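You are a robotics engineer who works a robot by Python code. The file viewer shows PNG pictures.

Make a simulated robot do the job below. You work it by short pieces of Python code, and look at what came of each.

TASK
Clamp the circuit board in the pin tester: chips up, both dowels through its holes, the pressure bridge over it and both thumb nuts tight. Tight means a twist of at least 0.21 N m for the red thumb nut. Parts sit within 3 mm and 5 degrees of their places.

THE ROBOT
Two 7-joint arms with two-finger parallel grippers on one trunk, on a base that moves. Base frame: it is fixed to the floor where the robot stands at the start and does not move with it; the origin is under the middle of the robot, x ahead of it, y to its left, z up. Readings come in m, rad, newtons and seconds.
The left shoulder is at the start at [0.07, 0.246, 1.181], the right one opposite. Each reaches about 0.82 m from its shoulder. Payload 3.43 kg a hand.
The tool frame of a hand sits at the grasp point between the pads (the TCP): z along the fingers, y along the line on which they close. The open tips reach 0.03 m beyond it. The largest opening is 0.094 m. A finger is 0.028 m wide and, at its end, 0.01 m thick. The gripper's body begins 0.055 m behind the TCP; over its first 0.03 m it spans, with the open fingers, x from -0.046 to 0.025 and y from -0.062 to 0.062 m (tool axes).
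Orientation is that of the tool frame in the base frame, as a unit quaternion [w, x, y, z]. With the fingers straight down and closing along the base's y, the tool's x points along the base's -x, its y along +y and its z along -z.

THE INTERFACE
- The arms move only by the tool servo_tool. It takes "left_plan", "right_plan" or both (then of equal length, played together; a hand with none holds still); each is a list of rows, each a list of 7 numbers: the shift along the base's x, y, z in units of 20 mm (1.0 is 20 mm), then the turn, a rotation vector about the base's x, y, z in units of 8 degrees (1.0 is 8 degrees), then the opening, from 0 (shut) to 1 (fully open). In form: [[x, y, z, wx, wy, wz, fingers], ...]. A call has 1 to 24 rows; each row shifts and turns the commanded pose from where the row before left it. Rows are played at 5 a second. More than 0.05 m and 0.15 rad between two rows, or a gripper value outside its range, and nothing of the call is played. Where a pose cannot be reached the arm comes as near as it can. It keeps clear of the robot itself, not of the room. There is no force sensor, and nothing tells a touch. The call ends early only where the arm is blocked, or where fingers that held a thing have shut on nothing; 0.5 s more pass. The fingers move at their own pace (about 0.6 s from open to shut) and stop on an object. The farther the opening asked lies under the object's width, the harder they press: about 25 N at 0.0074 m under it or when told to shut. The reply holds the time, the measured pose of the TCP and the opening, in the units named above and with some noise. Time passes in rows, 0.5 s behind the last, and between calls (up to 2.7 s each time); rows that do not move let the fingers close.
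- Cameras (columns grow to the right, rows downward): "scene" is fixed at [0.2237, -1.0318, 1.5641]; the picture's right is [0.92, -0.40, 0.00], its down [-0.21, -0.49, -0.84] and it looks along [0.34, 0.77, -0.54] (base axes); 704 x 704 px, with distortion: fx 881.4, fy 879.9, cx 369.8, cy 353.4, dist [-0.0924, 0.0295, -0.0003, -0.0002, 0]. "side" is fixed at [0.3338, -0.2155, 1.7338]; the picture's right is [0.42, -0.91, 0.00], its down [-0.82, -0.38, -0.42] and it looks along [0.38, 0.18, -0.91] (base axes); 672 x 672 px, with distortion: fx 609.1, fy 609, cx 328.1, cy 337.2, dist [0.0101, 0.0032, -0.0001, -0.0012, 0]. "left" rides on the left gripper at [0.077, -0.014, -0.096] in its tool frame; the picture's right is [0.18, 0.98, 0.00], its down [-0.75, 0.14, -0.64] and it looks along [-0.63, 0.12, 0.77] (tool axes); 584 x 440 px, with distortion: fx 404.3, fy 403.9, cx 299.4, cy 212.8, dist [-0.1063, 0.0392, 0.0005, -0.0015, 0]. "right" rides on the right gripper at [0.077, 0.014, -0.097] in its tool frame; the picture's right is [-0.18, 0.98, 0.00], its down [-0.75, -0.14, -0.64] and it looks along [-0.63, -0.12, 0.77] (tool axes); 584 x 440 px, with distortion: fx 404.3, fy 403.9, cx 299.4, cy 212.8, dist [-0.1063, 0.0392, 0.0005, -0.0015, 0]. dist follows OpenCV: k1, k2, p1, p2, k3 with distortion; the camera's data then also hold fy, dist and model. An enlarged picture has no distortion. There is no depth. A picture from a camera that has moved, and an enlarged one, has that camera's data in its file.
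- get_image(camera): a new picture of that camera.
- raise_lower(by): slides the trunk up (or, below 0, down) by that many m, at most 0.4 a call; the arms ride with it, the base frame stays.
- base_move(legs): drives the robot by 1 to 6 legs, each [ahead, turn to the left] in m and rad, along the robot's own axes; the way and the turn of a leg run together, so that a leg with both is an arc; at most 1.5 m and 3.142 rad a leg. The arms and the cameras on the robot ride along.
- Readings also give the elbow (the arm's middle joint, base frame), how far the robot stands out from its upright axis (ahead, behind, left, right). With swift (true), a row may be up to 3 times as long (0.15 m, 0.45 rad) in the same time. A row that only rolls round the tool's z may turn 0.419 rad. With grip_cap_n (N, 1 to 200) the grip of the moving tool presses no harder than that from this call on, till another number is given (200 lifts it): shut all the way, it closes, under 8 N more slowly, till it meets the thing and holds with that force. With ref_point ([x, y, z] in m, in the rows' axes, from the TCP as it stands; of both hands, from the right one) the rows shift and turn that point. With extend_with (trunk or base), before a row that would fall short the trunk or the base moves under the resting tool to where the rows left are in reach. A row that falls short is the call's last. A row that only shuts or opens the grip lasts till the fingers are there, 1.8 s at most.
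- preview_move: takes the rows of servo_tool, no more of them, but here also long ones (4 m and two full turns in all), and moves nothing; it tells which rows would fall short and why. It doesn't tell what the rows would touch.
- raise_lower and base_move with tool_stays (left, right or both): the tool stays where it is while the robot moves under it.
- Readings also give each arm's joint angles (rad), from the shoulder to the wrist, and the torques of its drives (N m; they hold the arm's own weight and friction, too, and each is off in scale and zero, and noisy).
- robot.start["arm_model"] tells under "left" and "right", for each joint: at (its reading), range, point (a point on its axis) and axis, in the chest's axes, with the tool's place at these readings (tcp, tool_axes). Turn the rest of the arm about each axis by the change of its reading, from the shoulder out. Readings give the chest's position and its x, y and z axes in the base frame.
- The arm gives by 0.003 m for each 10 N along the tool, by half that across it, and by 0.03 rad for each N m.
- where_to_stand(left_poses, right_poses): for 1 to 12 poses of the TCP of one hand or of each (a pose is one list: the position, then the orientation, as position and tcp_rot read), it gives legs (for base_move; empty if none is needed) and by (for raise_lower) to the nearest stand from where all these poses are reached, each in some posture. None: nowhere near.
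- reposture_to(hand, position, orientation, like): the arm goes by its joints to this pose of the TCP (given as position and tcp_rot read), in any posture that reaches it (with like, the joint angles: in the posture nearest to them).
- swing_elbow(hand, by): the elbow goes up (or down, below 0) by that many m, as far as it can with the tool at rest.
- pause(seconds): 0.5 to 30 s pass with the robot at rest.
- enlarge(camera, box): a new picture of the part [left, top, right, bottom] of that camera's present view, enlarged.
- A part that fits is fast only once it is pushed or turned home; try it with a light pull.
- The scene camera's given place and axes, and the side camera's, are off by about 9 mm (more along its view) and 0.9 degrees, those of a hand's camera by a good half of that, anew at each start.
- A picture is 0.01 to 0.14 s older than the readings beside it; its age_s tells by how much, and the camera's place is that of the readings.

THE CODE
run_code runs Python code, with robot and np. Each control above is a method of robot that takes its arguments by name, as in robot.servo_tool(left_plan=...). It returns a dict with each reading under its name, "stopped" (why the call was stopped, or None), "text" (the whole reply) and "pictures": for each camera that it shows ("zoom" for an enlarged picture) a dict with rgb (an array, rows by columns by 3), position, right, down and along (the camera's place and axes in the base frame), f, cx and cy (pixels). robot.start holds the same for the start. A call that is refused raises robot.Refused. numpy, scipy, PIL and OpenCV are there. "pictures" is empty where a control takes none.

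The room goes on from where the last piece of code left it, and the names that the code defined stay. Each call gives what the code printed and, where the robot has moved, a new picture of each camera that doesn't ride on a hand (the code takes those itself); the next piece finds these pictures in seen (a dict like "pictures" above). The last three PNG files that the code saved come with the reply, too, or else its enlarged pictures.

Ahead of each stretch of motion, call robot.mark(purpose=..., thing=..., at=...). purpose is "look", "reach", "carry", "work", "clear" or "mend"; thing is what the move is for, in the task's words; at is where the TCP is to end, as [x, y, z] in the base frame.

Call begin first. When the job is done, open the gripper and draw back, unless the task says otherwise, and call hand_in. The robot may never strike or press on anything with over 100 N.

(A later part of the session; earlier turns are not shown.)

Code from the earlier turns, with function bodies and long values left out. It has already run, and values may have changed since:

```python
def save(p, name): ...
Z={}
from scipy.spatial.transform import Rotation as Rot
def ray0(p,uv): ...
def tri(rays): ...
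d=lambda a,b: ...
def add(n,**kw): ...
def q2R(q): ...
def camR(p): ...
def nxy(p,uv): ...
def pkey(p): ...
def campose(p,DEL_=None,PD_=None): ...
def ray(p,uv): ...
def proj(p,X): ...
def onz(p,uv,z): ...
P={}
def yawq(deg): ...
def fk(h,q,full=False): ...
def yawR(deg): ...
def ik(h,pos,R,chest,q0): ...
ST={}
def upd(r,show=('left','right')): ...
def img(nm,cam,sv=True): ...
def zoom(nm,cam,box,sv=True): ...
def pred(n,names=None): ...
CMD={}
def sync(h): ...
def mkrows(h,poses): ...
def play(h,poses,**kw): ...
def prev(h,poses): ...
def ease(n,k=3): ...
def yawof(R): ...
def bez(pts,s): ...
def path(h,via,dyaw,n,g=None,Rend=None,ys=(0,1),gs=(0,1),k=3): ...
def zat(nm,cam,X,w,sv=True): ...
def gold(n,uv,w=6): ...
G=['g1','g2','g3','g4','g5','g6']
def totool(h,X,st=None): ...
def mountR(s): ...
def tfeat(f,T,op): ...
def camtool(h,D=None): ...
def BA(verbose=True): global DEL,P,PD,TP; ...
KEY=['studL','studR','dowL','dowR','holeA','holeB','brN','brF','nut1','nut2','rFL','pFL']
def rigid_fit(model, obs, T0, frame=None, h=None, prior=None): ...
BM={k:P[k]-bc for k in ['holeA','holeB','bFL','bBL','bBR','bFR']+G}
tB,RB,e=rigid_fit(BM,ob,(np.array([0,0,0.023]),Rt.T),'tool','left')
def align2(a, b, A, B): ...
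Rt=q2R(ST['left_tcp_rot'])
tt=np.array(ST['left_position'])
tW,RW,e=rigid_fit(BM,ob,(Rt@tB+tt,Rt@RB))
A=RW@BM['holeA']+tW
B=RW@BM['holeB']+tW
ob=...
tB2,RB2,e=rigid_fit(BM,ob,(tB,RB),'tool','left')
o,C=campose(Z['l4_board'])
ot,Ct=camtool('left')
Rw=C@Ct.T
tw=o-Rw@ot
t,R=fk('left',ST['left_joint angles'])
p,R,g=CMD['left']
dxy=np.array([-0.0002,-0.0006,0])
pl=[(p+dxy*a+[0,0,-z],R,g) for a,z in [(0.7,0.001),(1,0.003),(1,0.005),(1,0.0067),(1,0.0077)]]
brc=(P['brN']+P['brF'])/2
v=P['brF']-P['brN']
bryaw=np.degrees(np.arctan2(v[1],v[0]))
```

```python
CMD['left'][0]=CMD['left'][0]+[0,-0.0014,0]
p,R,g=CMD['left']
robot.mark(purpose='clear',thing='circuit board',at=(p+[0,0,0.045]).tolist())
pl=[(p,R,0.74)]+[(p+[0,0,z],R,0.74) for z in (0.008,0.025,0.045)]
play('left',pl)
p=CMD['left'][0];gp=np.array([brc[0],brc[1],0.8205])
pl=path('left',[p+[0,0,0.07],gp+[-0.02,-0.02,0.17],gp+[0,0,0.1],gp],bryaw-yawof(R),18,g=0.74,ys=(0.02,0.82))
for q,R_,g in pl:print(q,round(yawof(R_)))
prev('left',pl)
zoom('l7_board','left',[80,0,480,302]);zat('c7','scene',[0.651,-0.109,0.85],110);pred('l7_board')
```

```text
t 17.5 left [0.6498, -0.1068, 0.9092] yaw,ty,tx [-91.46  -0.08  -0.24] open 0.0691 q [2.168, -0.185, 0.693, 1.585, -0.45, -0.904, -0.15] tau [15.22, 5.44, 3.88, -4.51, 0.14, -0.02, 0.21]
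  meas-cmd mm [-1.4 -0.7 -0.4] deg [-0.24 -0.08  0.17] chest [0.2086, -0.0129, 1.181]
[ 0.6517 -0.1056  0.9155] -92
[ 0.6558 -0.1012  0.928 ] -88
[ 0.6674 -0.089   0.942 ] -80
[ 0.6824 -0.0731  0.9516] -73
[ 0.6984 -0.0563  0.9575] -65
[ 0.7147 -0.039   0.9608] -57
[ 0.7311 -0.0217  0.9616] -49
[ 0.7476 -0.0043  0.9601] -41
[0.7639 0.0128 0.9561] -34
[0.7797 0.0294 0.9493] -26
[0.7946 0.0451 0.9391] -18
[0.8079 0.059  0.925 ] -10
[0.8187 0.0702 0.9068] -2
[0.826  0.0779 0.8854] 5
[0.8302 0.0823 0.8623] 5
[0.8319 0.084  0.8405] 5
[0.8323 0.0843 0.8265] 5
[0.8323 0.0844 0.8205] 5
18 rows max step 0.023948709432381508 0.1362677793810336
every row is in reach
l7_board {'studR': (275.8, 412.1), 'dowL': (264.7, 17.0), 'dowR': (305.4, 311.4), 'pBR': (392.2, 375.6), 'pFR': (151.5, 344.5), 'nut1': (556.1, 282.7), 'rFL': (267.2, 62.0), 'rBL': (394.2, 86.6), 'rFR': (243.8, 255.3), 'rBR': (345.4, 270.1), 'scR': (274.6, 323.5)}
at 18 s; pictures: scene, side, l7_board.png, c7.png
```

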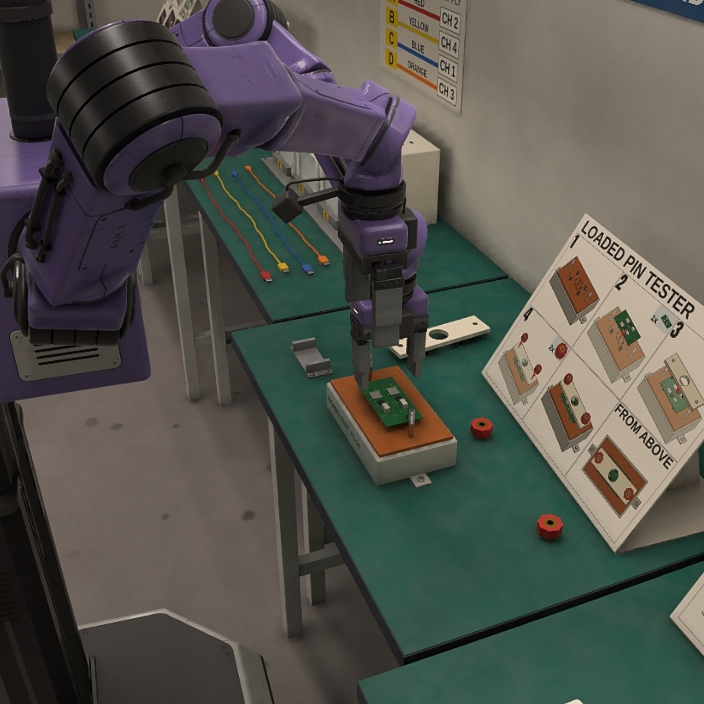

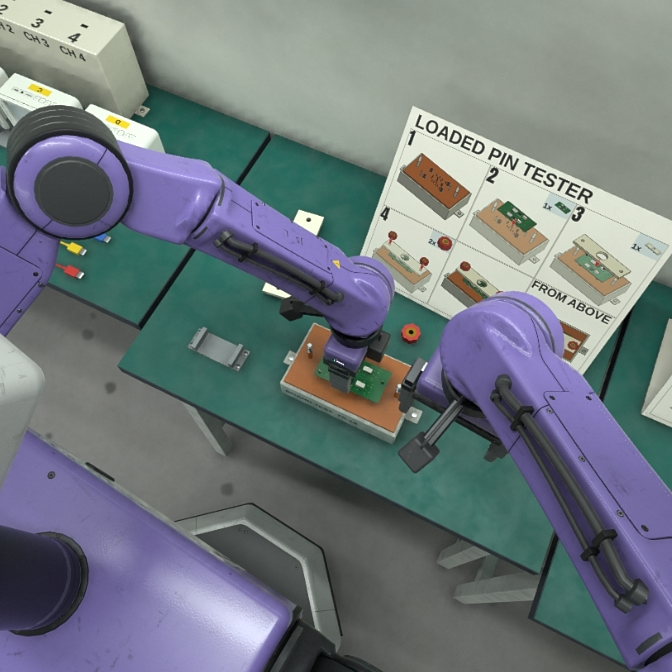

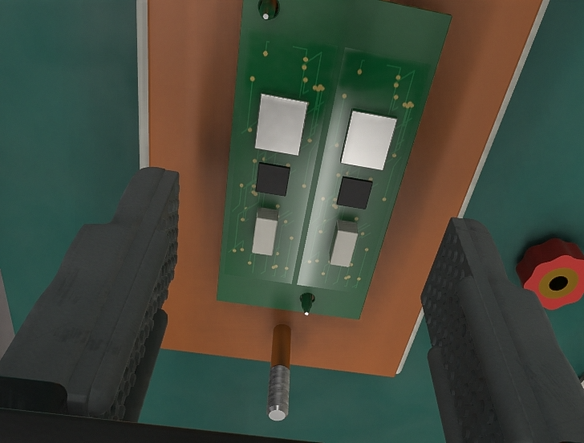

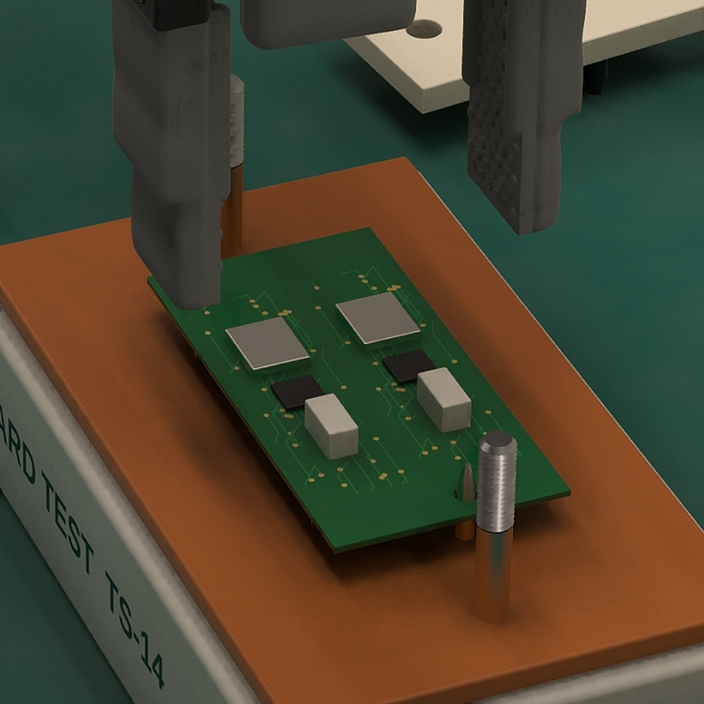

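```python
add('l7_board',studR=(277,415),dowL=(265.7,16.5),dowR=(306.7,313.7),pBR=(394,377.5),nut1=(558.3,283.3))
BA(KEY)
brc=(P['brN']+P['brF'])/2;v=P['brF']-P['brN'];bryaw=np.degrees(np.arctan2(v[1],v[0]));print(brc,bryaw)
CMD['left'][0]=CMD['left'][0]+[-0.0005,-0.0003,0]
p,R,g=CMD['left'];gp=np.array([brc[0],brc[1],0.8205])
pl=path('left',[p+[0,0,0.06],gp+[-0.02,-0.02,0.15],gp+[0,0,0.1],gp],bryaw-yawof(R),18,g=0.74,ys=(0.02,0.82))
robot.mark(purpose='reach',thing='pressure bridge',at=gp.tolist())
play('left',pl)
zoom('l8','left',[80,0,480,302]);zat('c8','scene',brc,120);pred('l8')
```

```text
scene [-0.0107 -0.0033 -0.0049 -0.0016  0.0029 -0.0045] [0.0018 0.0014 0.0021 0.0011 0.0013 0.0011]
side [-0.0015  0.0056 -0.0003 -0.0104 -0.0007  0.0015] [0.0019 0.0017 0.0013 0.0017 0.0019 0.0014]
left [ 0.0015 -0.0012 -0.0057  0.0022  0.0078  0.0034] [0.0002 0.0004 0.0005 0.0014 0.0015 0.0013]
right [-0.0012  0.0029  0.0016 -0.0059  0.0027  0.0064] [0.0002 0.0005 0.0006 0.0014 0.0013 0.0014]
TP [ 0.0246 -0.0644  0.0216  0.0393  0.0138  0.0297  0.0009]
studL [ 0.6528 -0.0343  0.8774] [0.0003 0.0004 0.0007]
studR [ 0.6489 -0.184   0.8773] [0.0004 0.0004 0.0007]
dowL [ 0.631  -0.0608  0.8506] [0.0003 0.0003 0.0007]
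dowR [ 0.6556 -0.1572  0.8506] [0.0004 0.0004 0.0007]
pFL [ 0.5984 -0.013   0.8311] [0.0003 0.0004 0.0007]
holeA [0.6084 0.1689 0.8024] [0.0003 0.0004 0.0007]
holeB [0.6396 0.0744 0.8024] [0.0003 0.0004 0.0007]
brN [0.7576 0.0775 0.8013] [0.0004 0.0005 0.0008]
brF [0.9067 0.0911 0.8013] [0.0007 0.0006 0.0008]
nut1 [ 0.7747 -0.1629  0.8009] [0.0006 0.0005 0.0008]
nut2 [ 0.7512 -0.3769  0.8009] [0.0007 0.0007 0.0008]
rFL [ 0.6324 -0.0747  0.8405] [0.0003 0.0004 0.0007]
rms 0.5150322026731562 big [('pBR', 'r0_test', array([-0.3, -2. ]))]
known [ 0.  -0.7  0.4 -0.2 -0.2 -0.2  0.5  0.5 -0.  -0.4 -0.3 -0.6  0.2  0.3 -0.2  0.5 -0.2  0.5  0.1  0.1  0.1 -0.5 -0.3 -0.4 -0.1  0.3  0.1 -0.6 -0.4  0.1  0.3
 -0.4 -0.4  0.6  0.2  0.2  0.  -0.1 -0.3  0.2  0.4  0.4 -0.2 -0.5 -0.7 -0.1]
pose noise mm [[-0.1, -0.0, -0.2], [0.4, -0.1, -0.2], [-0.2, -0.3, 0.4], [0.3, 0.3, 0.0], [0.2, 0.3, -0.1], [0.2, 0.1, 0.0], [0.3, -0.2, -0.2]]
[0.8322 0.0843 0.8013] 5.194192676754807
t 21.7 left [0.8333, 0.0851, 0.8203] yaw,ty,tx [ 5.04 -0.12 -0.11] open 0.0691 q [1.831, -0.044, 0.182, 1.063, 0.009, -0.908, 0.698] tau [18.97, 0.36, 1.04, -5.64, -0.05, 0.1, 0.25]
  meas-cmd mm [ 1.1  0.8 -0.2] deg [-0.11 -0.12 -0.15] chest [0.2089, -0.0128, 1.1806]
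l8 {'brF': (275.1, 436.0)}
at 22 s; pictures: scene, side, l8.png, c8.png
```

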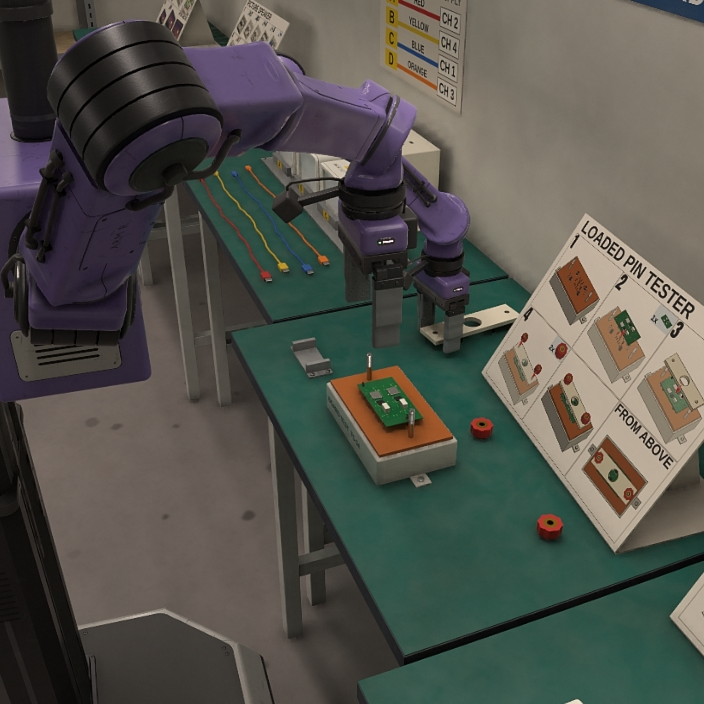

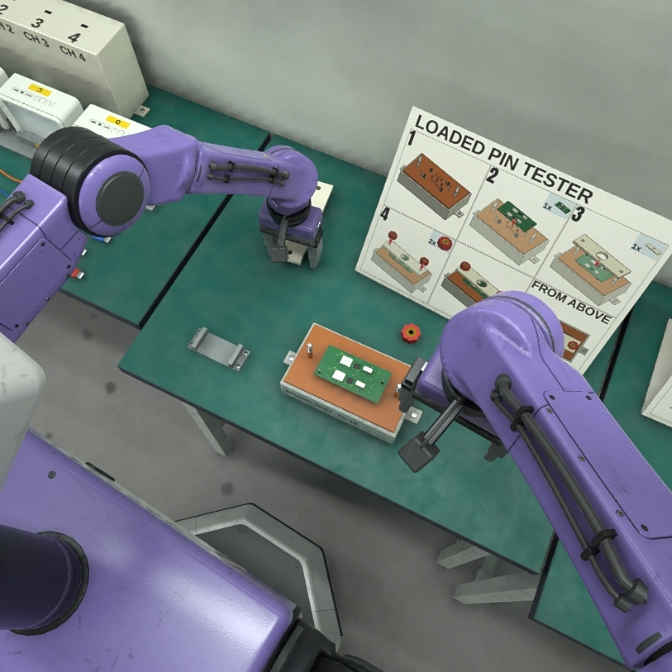

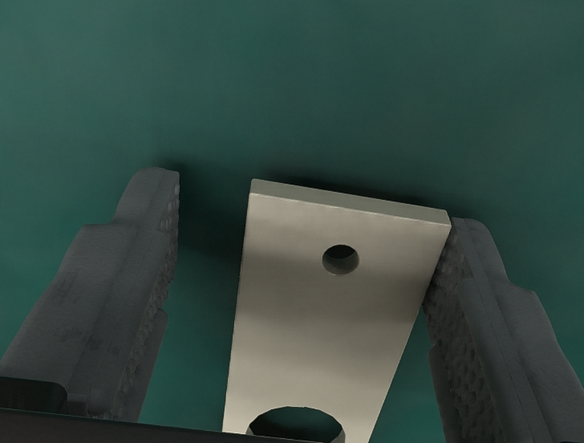

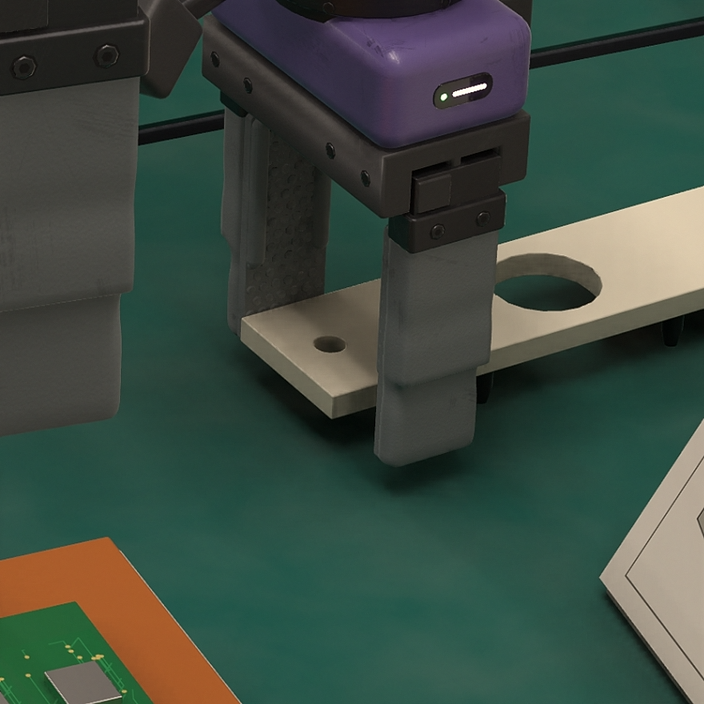

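```python
zat('c8b','scene',brc+[0.07,0.01,0],120);zat('s8','side',brc+[0.07,0.01,0],110);zat('s8t','side',[0.7,-0.11,0.84],170);pred('s8t',['studL','studR','dowL','dowR','nut1'])
Rb=Rot.from_euler('z',bryaw,degrees=True).as_matrix()
BR={k:Rb.T@(P[k]-brc) for k in ['brN','brF','brNL','brNR','brFL','brFR']};BR['c']=np.zeros(3);print(BR)
for k,a,b in [('brN',(340.5,259.5),(329.5,344)),('brNL',(451,225),(240,319)),('brNR',(249,192),(333,396))]:
    print(k,tri([ray('l8',a),ray('c8',b)]))
```

```text
s8t {'studL': (112.8, 323.7), 'studR': (468.0, 485.3), 'dowL': (151.8, 423.1), 'dowR': (403.3, 466.4), 'nut1': (514.1, 272.6)}
{'brN': array([-0.0749, -0.    ,  0.    ]), 'brF': array([ 0.0749, -0.    , -0.    ]), 'brNL': array([-0.0898,  0.0247, -0.    ]), 'brNR': array([-0.0896, -0.0252, -0.    ]), 'brFL': array([ 0.0897,  0.0247, -0.    ]), 'brFR': array([ 0.0897, -0.0248, -0.    ]), 'c': array([0., 0., 0.])}
brN (array([0.8299, 0.0909, 0.8022]), [0.0006495625729560614, 0.00064956257295568])
brNL (array([0.813 , 0.1142, 0.8018]), [0.000852159422915303, 0.0008521594229154636])
brNR (array([0.8175, 0.0648, 0.8023]), [0.0005790952305089755, 0.000579095230508983])
at 22 s; pictures: c8b.png, s8.png, s8t.png
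```

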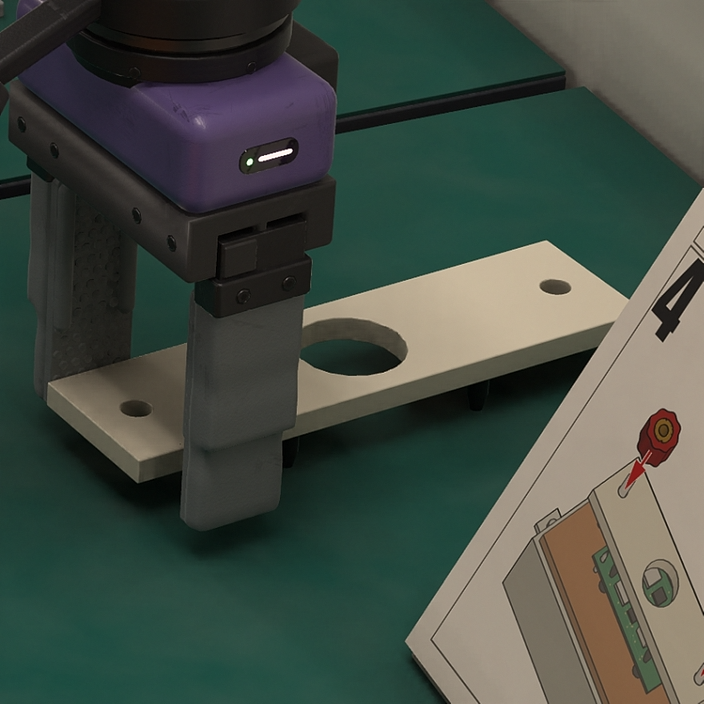

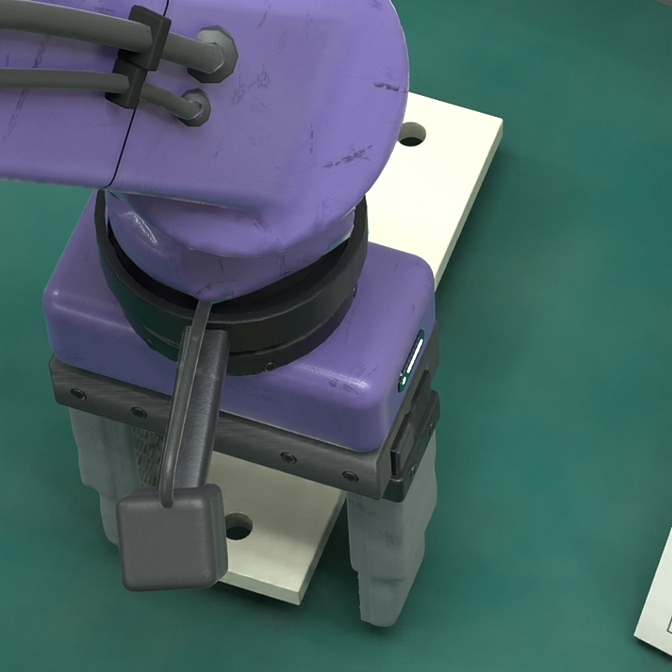

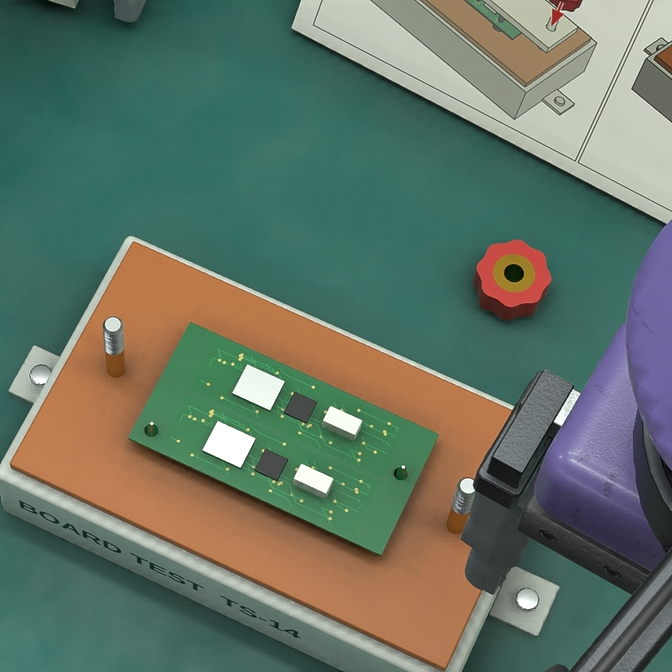

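```python
ob=[('c8b','brN',(135.5,408.5)),('c8b','brF',(555.5,287)),('c8b','brNL',(46.5,383)),('c8b','brNR',(139,461)),('c8b','brFL',(548,240)),('s8','brF',(411,133.5)),('s8','brFR',(503,118)),('s8','brNR',(300,592))]
tR,RR,e=rigid_fit(BR,ob,(brc+[0.072,0.013,0],Rb));print(tR,Rot.from_matrix(RR).as_euler('zyx',degrees=True),e)
print('near hole by hand cam',onz('l8',(340.5,259.5),tR[2]),'by fixed',RR@BR['brN']+tR)
yw=Rot.from_matrix(RR).as_euler('zyx',degrees=True)[0]
gp=tR-0.028*RR[:,0];gp[2]=0.8207
CMD['left'][0]=CMD['left'][0]+[0.0007,0.0005,0]
p=CMD['left'][0]
pl=path('left',[gp-0.03*RR[:,0],gp],yw-yawof(CMD['left'][1]),6)
prev('left',pl);print(gp)
```

```text
[0.9042 0.0984 0.8016] [ 5.1699 -0.1127 -0.4153] [ 0.07  0.    0.14 -0.25  0.12  0.08  0.19  0.   -0.3  -0.02  0.08  0.12  0.08  0.2  -0.26 -0.06]
near hole by hand cam [0.8311 0.0911 0.8016] by fixed [0.8296 0.0916 0.8015]
6 rows max step 0.011830405152147895 0.00011088261339047451
every row is in reach
[0.8763 0.0959 0.8207]
at 22 s; pictures: scene, side
```

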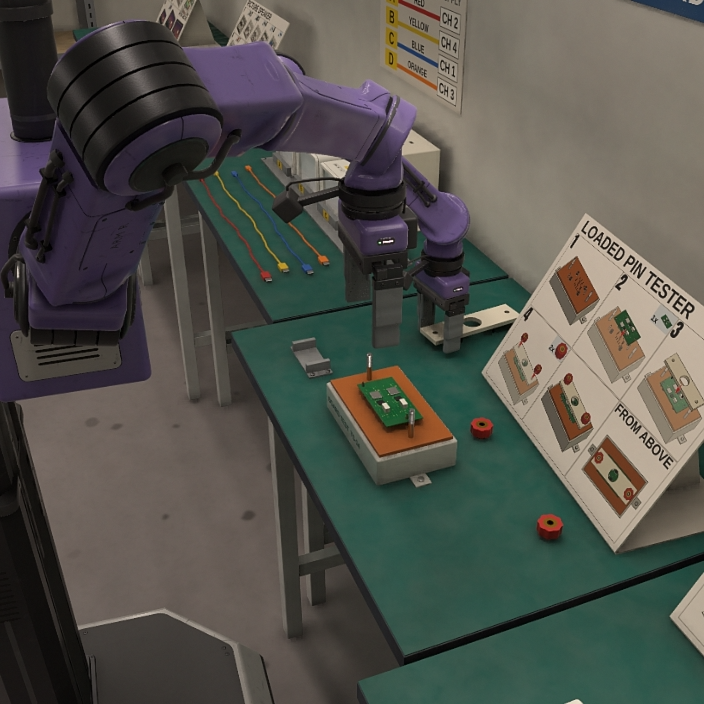

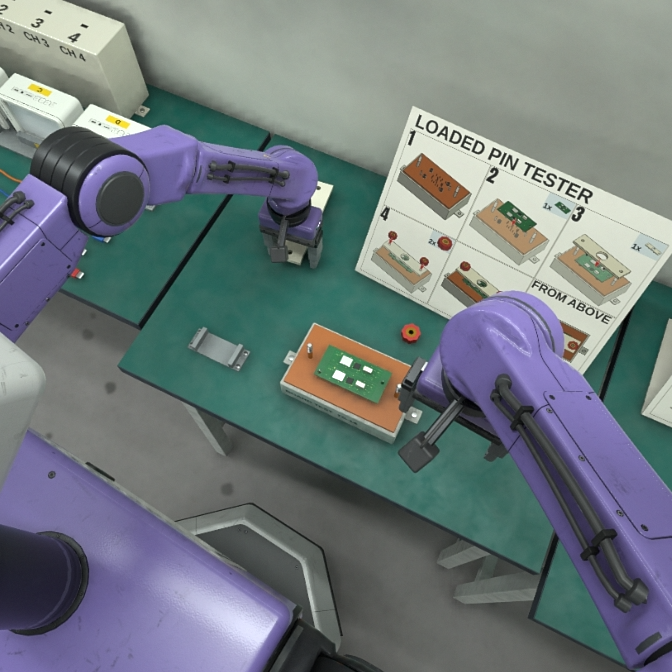

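```python
robot.mark(purpose='mend',thing='pressure bridge',at=gp.tolist())
pl+=[(gp,pl[-1][1],0.42)]
play('left',pl,grip_cap_n=25)
zoom('l9','left',[80,0,480,302]);zat('c9','scene',tR,120);
```

```text
t 23.8 left [0.8759, 0.0956, 0.8211] yaw,ty,tx [ 5.16 -0.12 -0.11] open 0.0494 q [1.656, -0.026, 0.202, 0.703, 0.068, -1.131, 0.695] tau [20.23, 0.03, 1.19, -7.17, 0.02, 0.03, 0.27]
  meas-cmd mm [-0.4 -0.3  0.4] deg [-0.11 -0.12 -0.01] chest [0.209, -0.0128, 1.1806]
at 24 s; pictures: scene, side, l9.png, c9.png
```

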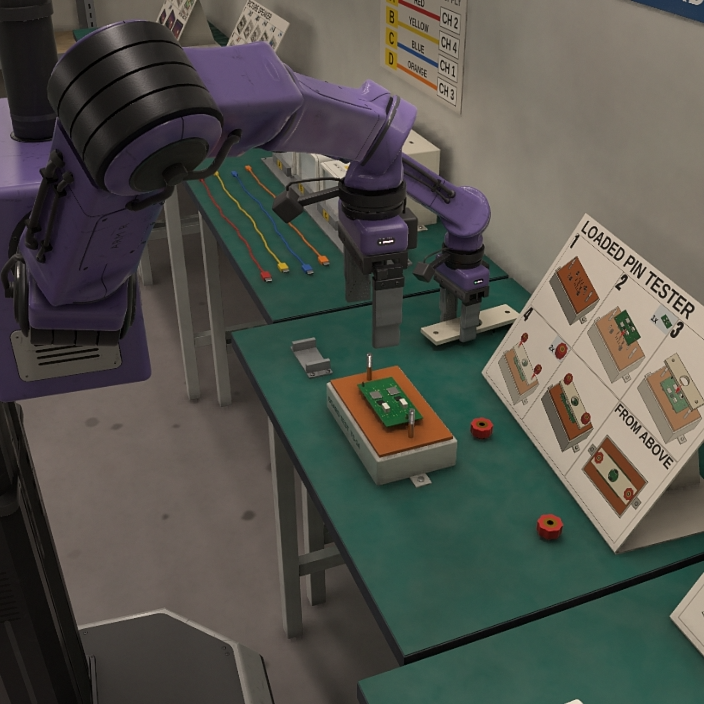

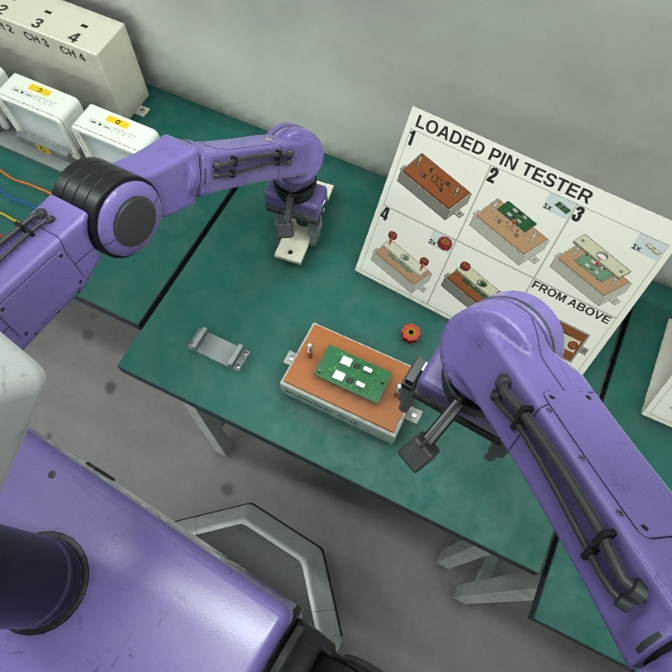

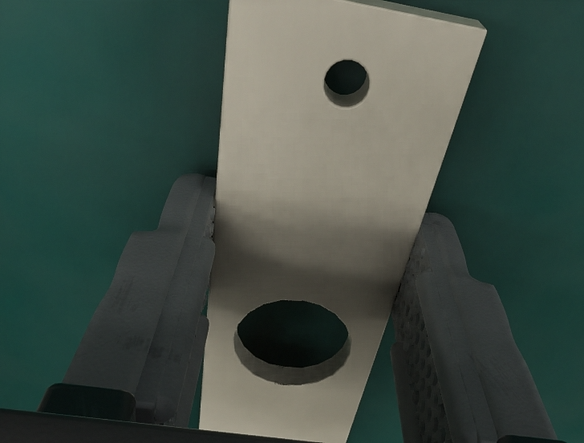

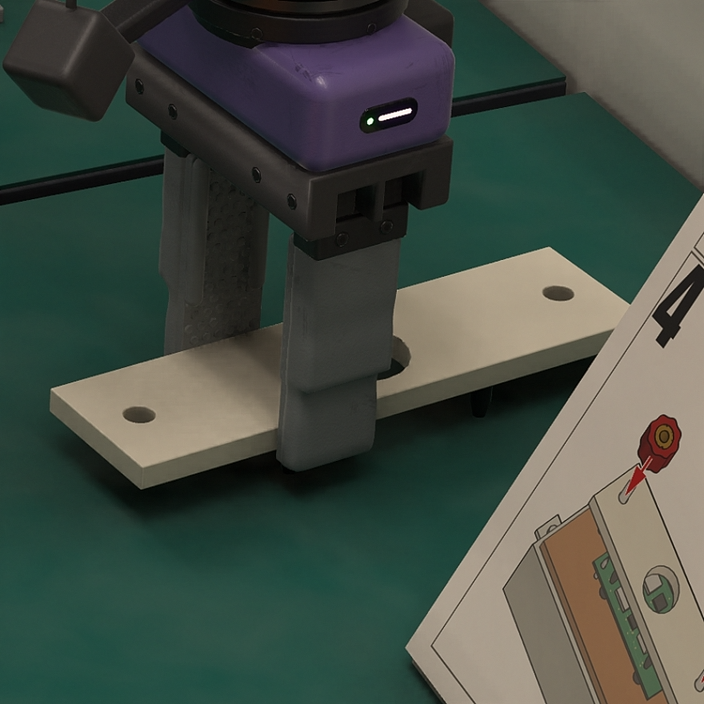

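```python
def tool_on(h,n,uv,z):
    o,C=camtool(h);d=C@np.r_[nxy(Z[n],uv),1];return o+d*(z-o[2])/d[2]
a=tool_on('left','l9',(346.5,83),0.0193);c=tool_on('left','l9',(292.5,344),0.0193);print(a,c,tool_on('left','l9',(487,30),0.0193))
a=np.array([0.0466,0,0.0193]);b=a-[0.1498,0,0]
tp,ty=align2(a,b,P['studL'],P['studR']);print(tp,ty)
p0,R0,_=CMD['left'];hv=np.array([tp[0],tp[1]+0.001,0.908])
pl=path('left',[p0+[-0.01,0,0.11],[0.74,0.06,0.97],hv+[0,0,0.08],hv+[0,0,0.05],hv],ty-yawof(R0),20,ys=(0.15,0.86))
s0=np.array([0.858,-0.026,0.78]);nrm=np.cross(np.array([0.8144,-0.4456,0.78])-s0,np.array([1.001,-0.0445,1.046])-s0);nrm/=np.linalg.norm(nrm);print(nrm)
for q,R_,g in pl:
    C=np.array([q+R_@[-0.119,s*0.025,0.0255] for s in(-1,1)])
    print(q,round(yawof(R_)),'sheet',np.round(((C-s0)@nrm).min(),3),'ymin',C[:,1].min().round(3),'legs over stud',round(q[2]-0.0393-0.8774,3))
prev('left',pl)
```

```text
[ 0.0456 -0.0004  0.0193] [-0.0289  0.      0.0193] [0.0605 0.0244 0.0193]
[ 0.6516 -0.0809  0.8967] -91.48848075193042
[-0.8745  0.0909  0.4764]
[0.8757 0.0958 0.8262] 5 sheet -0.101 ymin 0.082 legs over stud -0.09
[0.8732 0.0954 0.839 ] 5 sheet -0.093 ymin 0.081 legs over stud -0.078
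[0.8666 0.0936 0.8582] 5 sheet -0.078 ymin 0.079 legs over stud -0.058
[0.856  0.0898 0.8775] 4 sheet -0.06 ymin 0.074 legs over stud -0.039
[0.8427 0.084  0.8944] -4 sheet -0.04 ymin 0.052 legs over stud -0.022
[0.8277 0.0764 0.909 ] -11 sheet -0.021 ymin 0.028 legs over stud -0.008
[0.8116 0.0673 0.9215] -19 sheet -0.003 ymin 0.005 legs over stud 0.005
[0.795  0.0568 0.932 ] -27 sheet 0.017 ymin -0.019 legs over stud 0.015
[0.7782 0.0452 0.941 ] -35 sheet 0.039 ymin -0.043 legs over stud 0.024
[0.7614 0.0326 0.9484] -42 sheet 0.061 ymin -0.066 legs over stud 0.032
[0.7447 0.019  0.9545] -50 sheet 0.084 ymin -0.088 legs over stud 0.038
[0.7283 0.0047 0.9591] -58 sheet 0.108 ymin -0.11 legs over stud 0.042
[ 0.7122 -0.0104  0.9623] -66 sheet 0.132 ymin -0.129 legs over stud 0.046
[ 0.6965 -0.0262  0.9638] -74 sheet 0.157 ymin -0.147 legs over stud 0.047
[ 0.6814 -0.0426  0.9628] -81 sheet 0.18 ymin -0.164 legs over stud 0.046
[ 0.6673 -0.0591  0.958 ] -89 sheet 0.202 ymin -0.178 legs over stud 0.041
[ 0.6561 -0.0734  0.9455] -91 sheet 0.209 ymin -0.193 legs over stud 0.029
[ 0.652  -0.0792  0.9266] -91 sheet 0.203 ymin -0.199 legs over stud 0.01
[ 0.6516 -0.0798  0.9136] -91 sheet 0.197 ymin -0.199 legs over stud -0.003
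[ 0.6516 -0.0799  0.908 ] -91 sheet 0.194 ymin -0.199 legs over stud -0.009
20 rows max step 0.022306348791746578 0.13577526044125507
every row is in reach
at 24 s; pictures: scene, side
```

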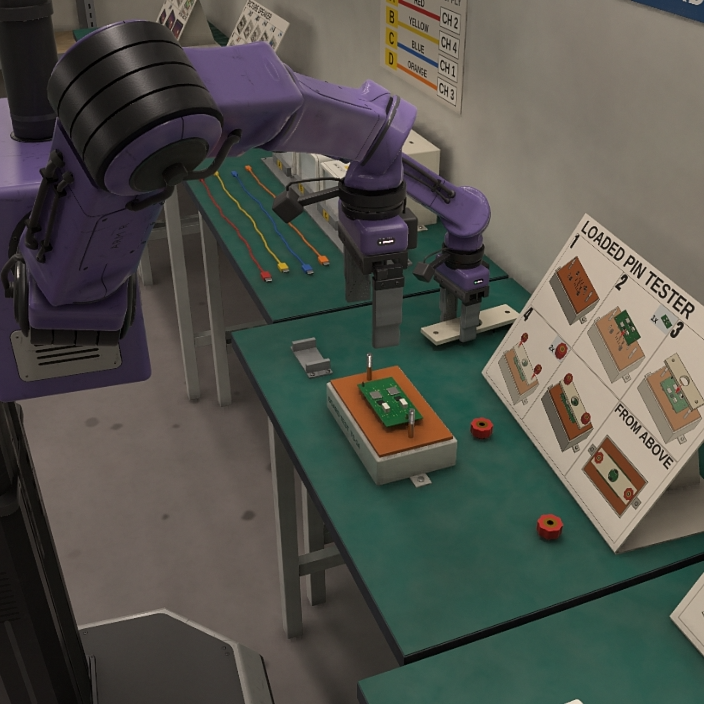

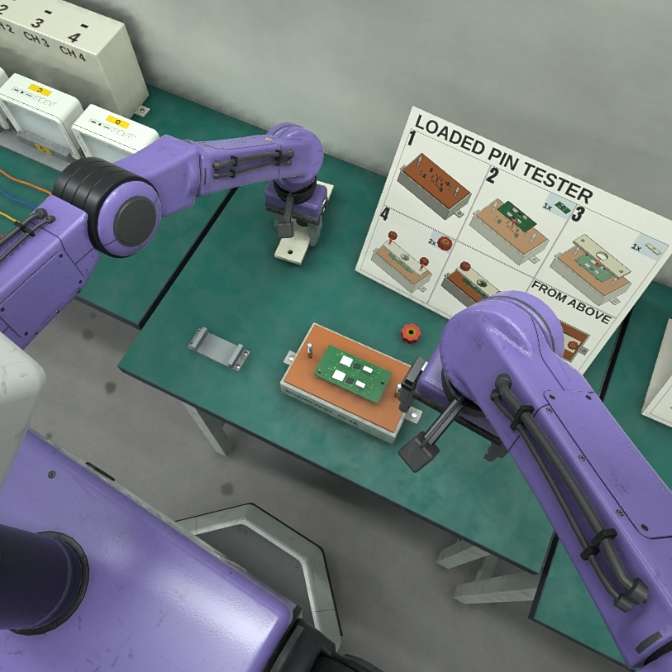

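```python
a=np.array([0.0460,0,0.0193]);b=a-[0.1498,0,0]
tp,ty=align2(a,b,P['studL'],P['studR']);hv=np.array([tp[0],tp[1]+0.001,0.908])
pl=path('left',[p0+[-0.01,0,0.11],[0.71,0.11,0.96],hv+[0,0,0.07],hv+[0,0,0.05],hv],ty-yawof(R0),22,ys=(0.27,0.89))
m=[]
for q,R_,g in pl:
    C=np.array([q+R_@[-0.119,s*0.025,0.0255] for s in(-1,1)]);m.append(np.maximum((C-s0)@nrm,C[:,1]+0.03).min())
print('sheet clearance',min(m),[ (round(yawof(R_)),round(q[2]-0.9167,3)) for q,R_,g in pl[-8:]])
assert min(m)>0.04
robot.mark(purpose='carry',thing='pressure bridge',at=[float(tp[0]),float(tp[1]),0.881])
play('left',pl)
zoom('l10','left',[80,0,480,302]);zat('c10','scene',[0.651,-0.109,0.875],130);zat('s10','side',[0.651,-0.109,0.88],130);
Rt=q2R(ST['left_tcp_rot']);tt=np.array(ST['left_position']);T0=(tt+Rt@((a+b)/2),Rt@np.diag([-1,1,-1]))
for k in BR:
    X=T0[1]@BR[k]+T0[0];print(k,X,proj('c10',X),proj('s10',X))
```

```text
sheet clearance 0.04527970036926287 [(-63, np.float64(0.041)), (-71, np.float64(0.041)), (-79, np.float64(0.04)), (-87, np.float64(0.036)), (-91, np.float64(0.025)), (-91, np.float64(0.008)), (-91, np.float64(-0.004)), (-91, np.float64(-0.009))]
t 28.7 left [0.6522, -0.0794, 0.9087] yaw,ty,tx [-91.3    0.41  -0.4 ] open 0.0494 q [2.19, -0.119, 0.67, 1.663, -0.485, -0.871, -0.169] tau [14.76, 4.29, 3.97, -4.67, -0.01, 0.17, 0.36]
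  meas-cmd mm [ 0.6 -0.1  0.7] deg [-0.4   0.41  0.19] chest [0.2089, -0.0129, 1.1807]
brN [ 0.6531 -0.0336  0.8891] [241.1718 159.5883] [103.1377 219.4704]
brF [ 0.6497 -0.1833  0.8901] [473.3468 456.0068] [574.359  430.0464]
brNL [ 0.6781 -0.0192  0.8888] [303.7035 115.9506] [ 95.7127 131.1168]
brNR [ 0.6283 -0.0183  0.8891] [134.5212 151.1999] [ 18.9109 270.4275]
brFL [ 0.6741 -0.1987  0.8901] [590.5766 467.035 ] [656.3691 378.3359]
brFR [ 0.6246 -0.1975  0.8904] [405.5297 510.5503] [587.9373 526.6637]
c [ 0.6514 -0.1084  0.8896] [351.7052 300.7066] [335.1008 323.1284]
at 29 s; pictures: scene, side, l10.png, c10.png, s10.png
```

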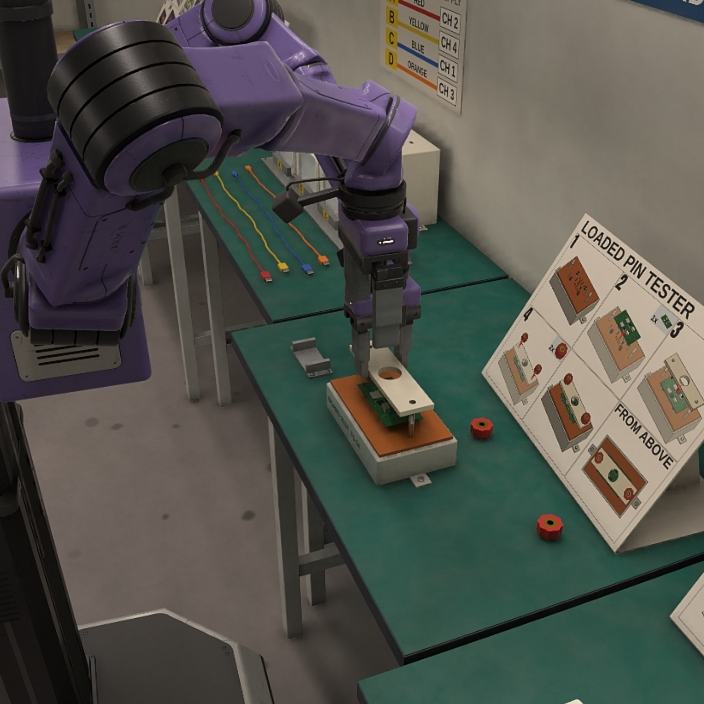

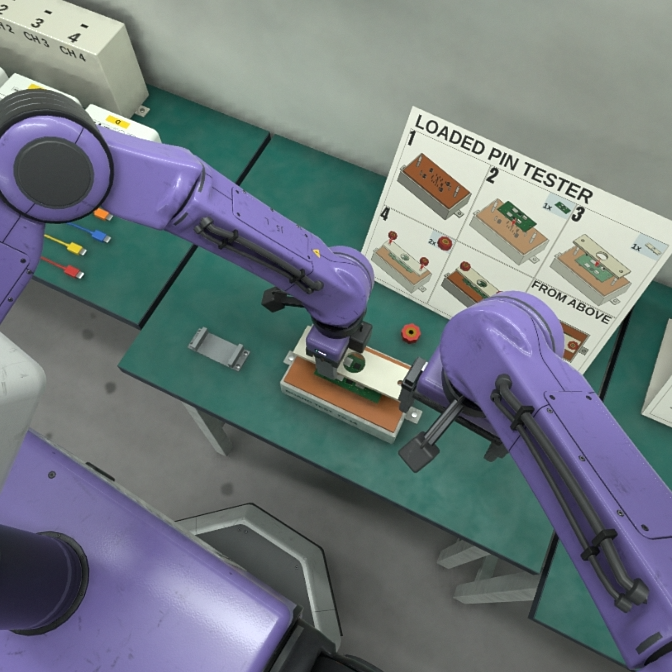

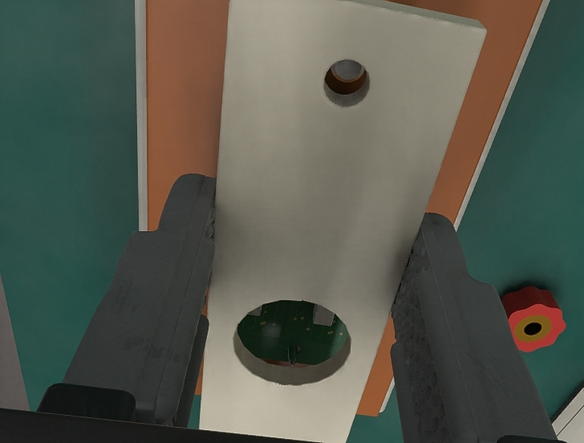

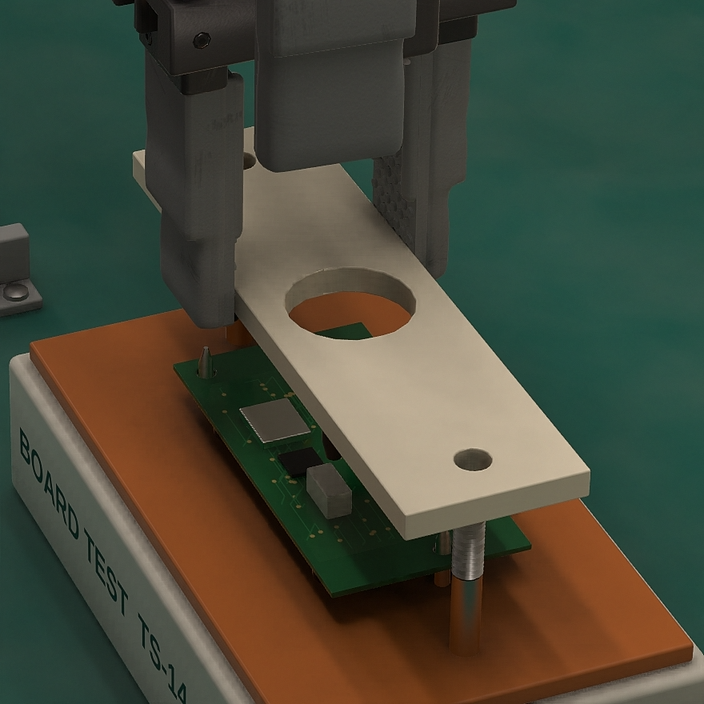

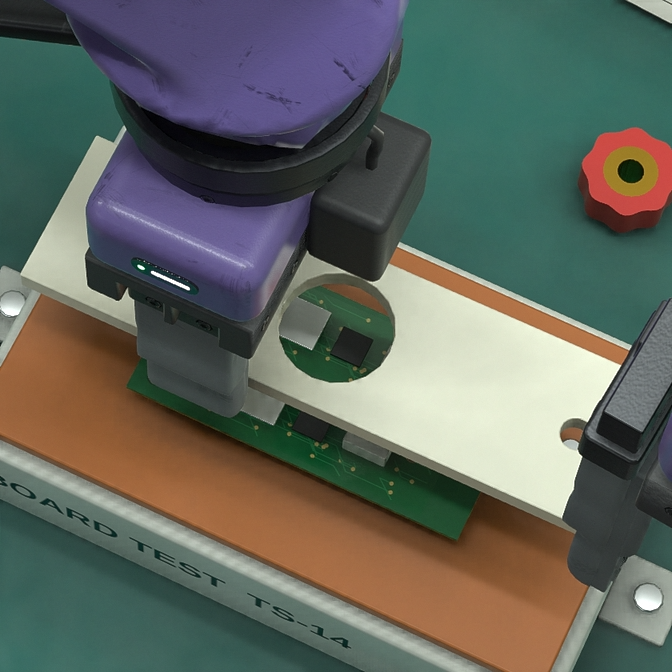

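```python
ob=[('c10','brF',(473,459.5)),('c10','brFL',(590,470.5)),('c10','brFR',(406,515.5)),('c10','brNR',(133,152)),('c10','c',(351,303)),
('s10','brNL',(97,136)),('s10','brNR',(20,274)),('s10','c',(337,328)),('s10','brF',(575.5,434))]
tW,RW,e=rigid_fit(BR,ob,T0);print(e)
A=RW@BR['brN']+tW;B=RW@BR['brF']+tW
print('N-studL',(A-P['studL'])*1000,'F-studR',(B-P['studR'])*1000,'normal',RW[:,2])
zoom('l10z','left',[260,15,358,89])
print(tool_on('left','l10',(346.5,83),0.0193),tool_on('left','l10',(347.5,65),0.0193+A[2]-P['studL'][2]))
print('hole dia',np.linalg.norm(tool_on('left','l10',(323.5,80),0.0193)-tool_on('left','l10',(370,85),0.0193)))
```

```text
[-0.05  0.1   0.02  0.18 -0.19 -0.2  -0.22  0.12 -0.18  0.1  -0.07 -0.33  0.1   0.12  0.   -0.3   0.32 -0.08]
N-studL [-0.7529 -0.2131 12.0422] F-studR [ 0.2016 -0.3044 12.4305] normal [0.0101 0.0024 0.9999]
[ 0.0456 -0.0004  0.0193] [0.0459 0.0004 0.0313]
hole dia 0.009665244135074231
at 29 s; pictures: l10z.png
```

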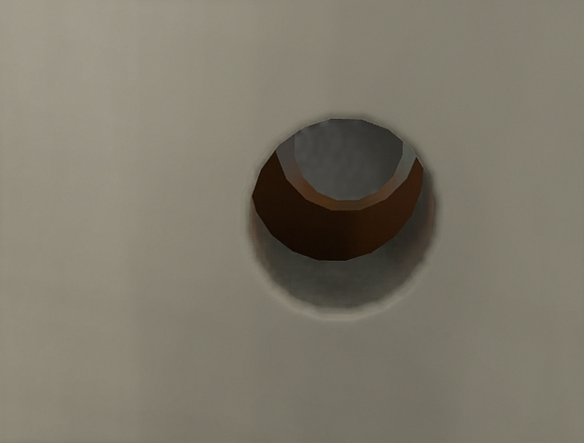

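```python
p,R,g=CMD['left'];R2=Rot.from_rotvec(np.radians([0.05,-0.3,-0.33])).as_matrix()@R
dxy=np.array([0.0002,0.0,0])
pl=[(p+dxy+[0,0,-z],R2,g) for z in [0.0015,0.004,0.0065,0.009,0.0125,0.017,0.0215,0.025,0.0271]]
play('left',pl)
zoom('l11','left',[80,0,480,302]);zat('c11','scene',[0.651,-0.109,0.86],130);zat('s11','side',[0.651,-0.109,0.86],130);
```

```text
t 30.8 left [0.6524, -0.0792, 0.8822] yaw,ty,tx [-91.95  -0.4   -0.25] open 0.0494 q [2.142, -0.159, 0.634, 1.642, -0.529, -0.806, -0.175] tau [13.33, 3.97, 3.24, -3.83, 0.1, -0.03, 0.31]
  meas-cmd mm [0.6 0.1 1.3] deg [-0.3  -0.1  -0.13] chest [0.2087, -0.0128, 1.1808]
at 31 s; pictures: scene, side, l11.png, c11.png, s11.png
```

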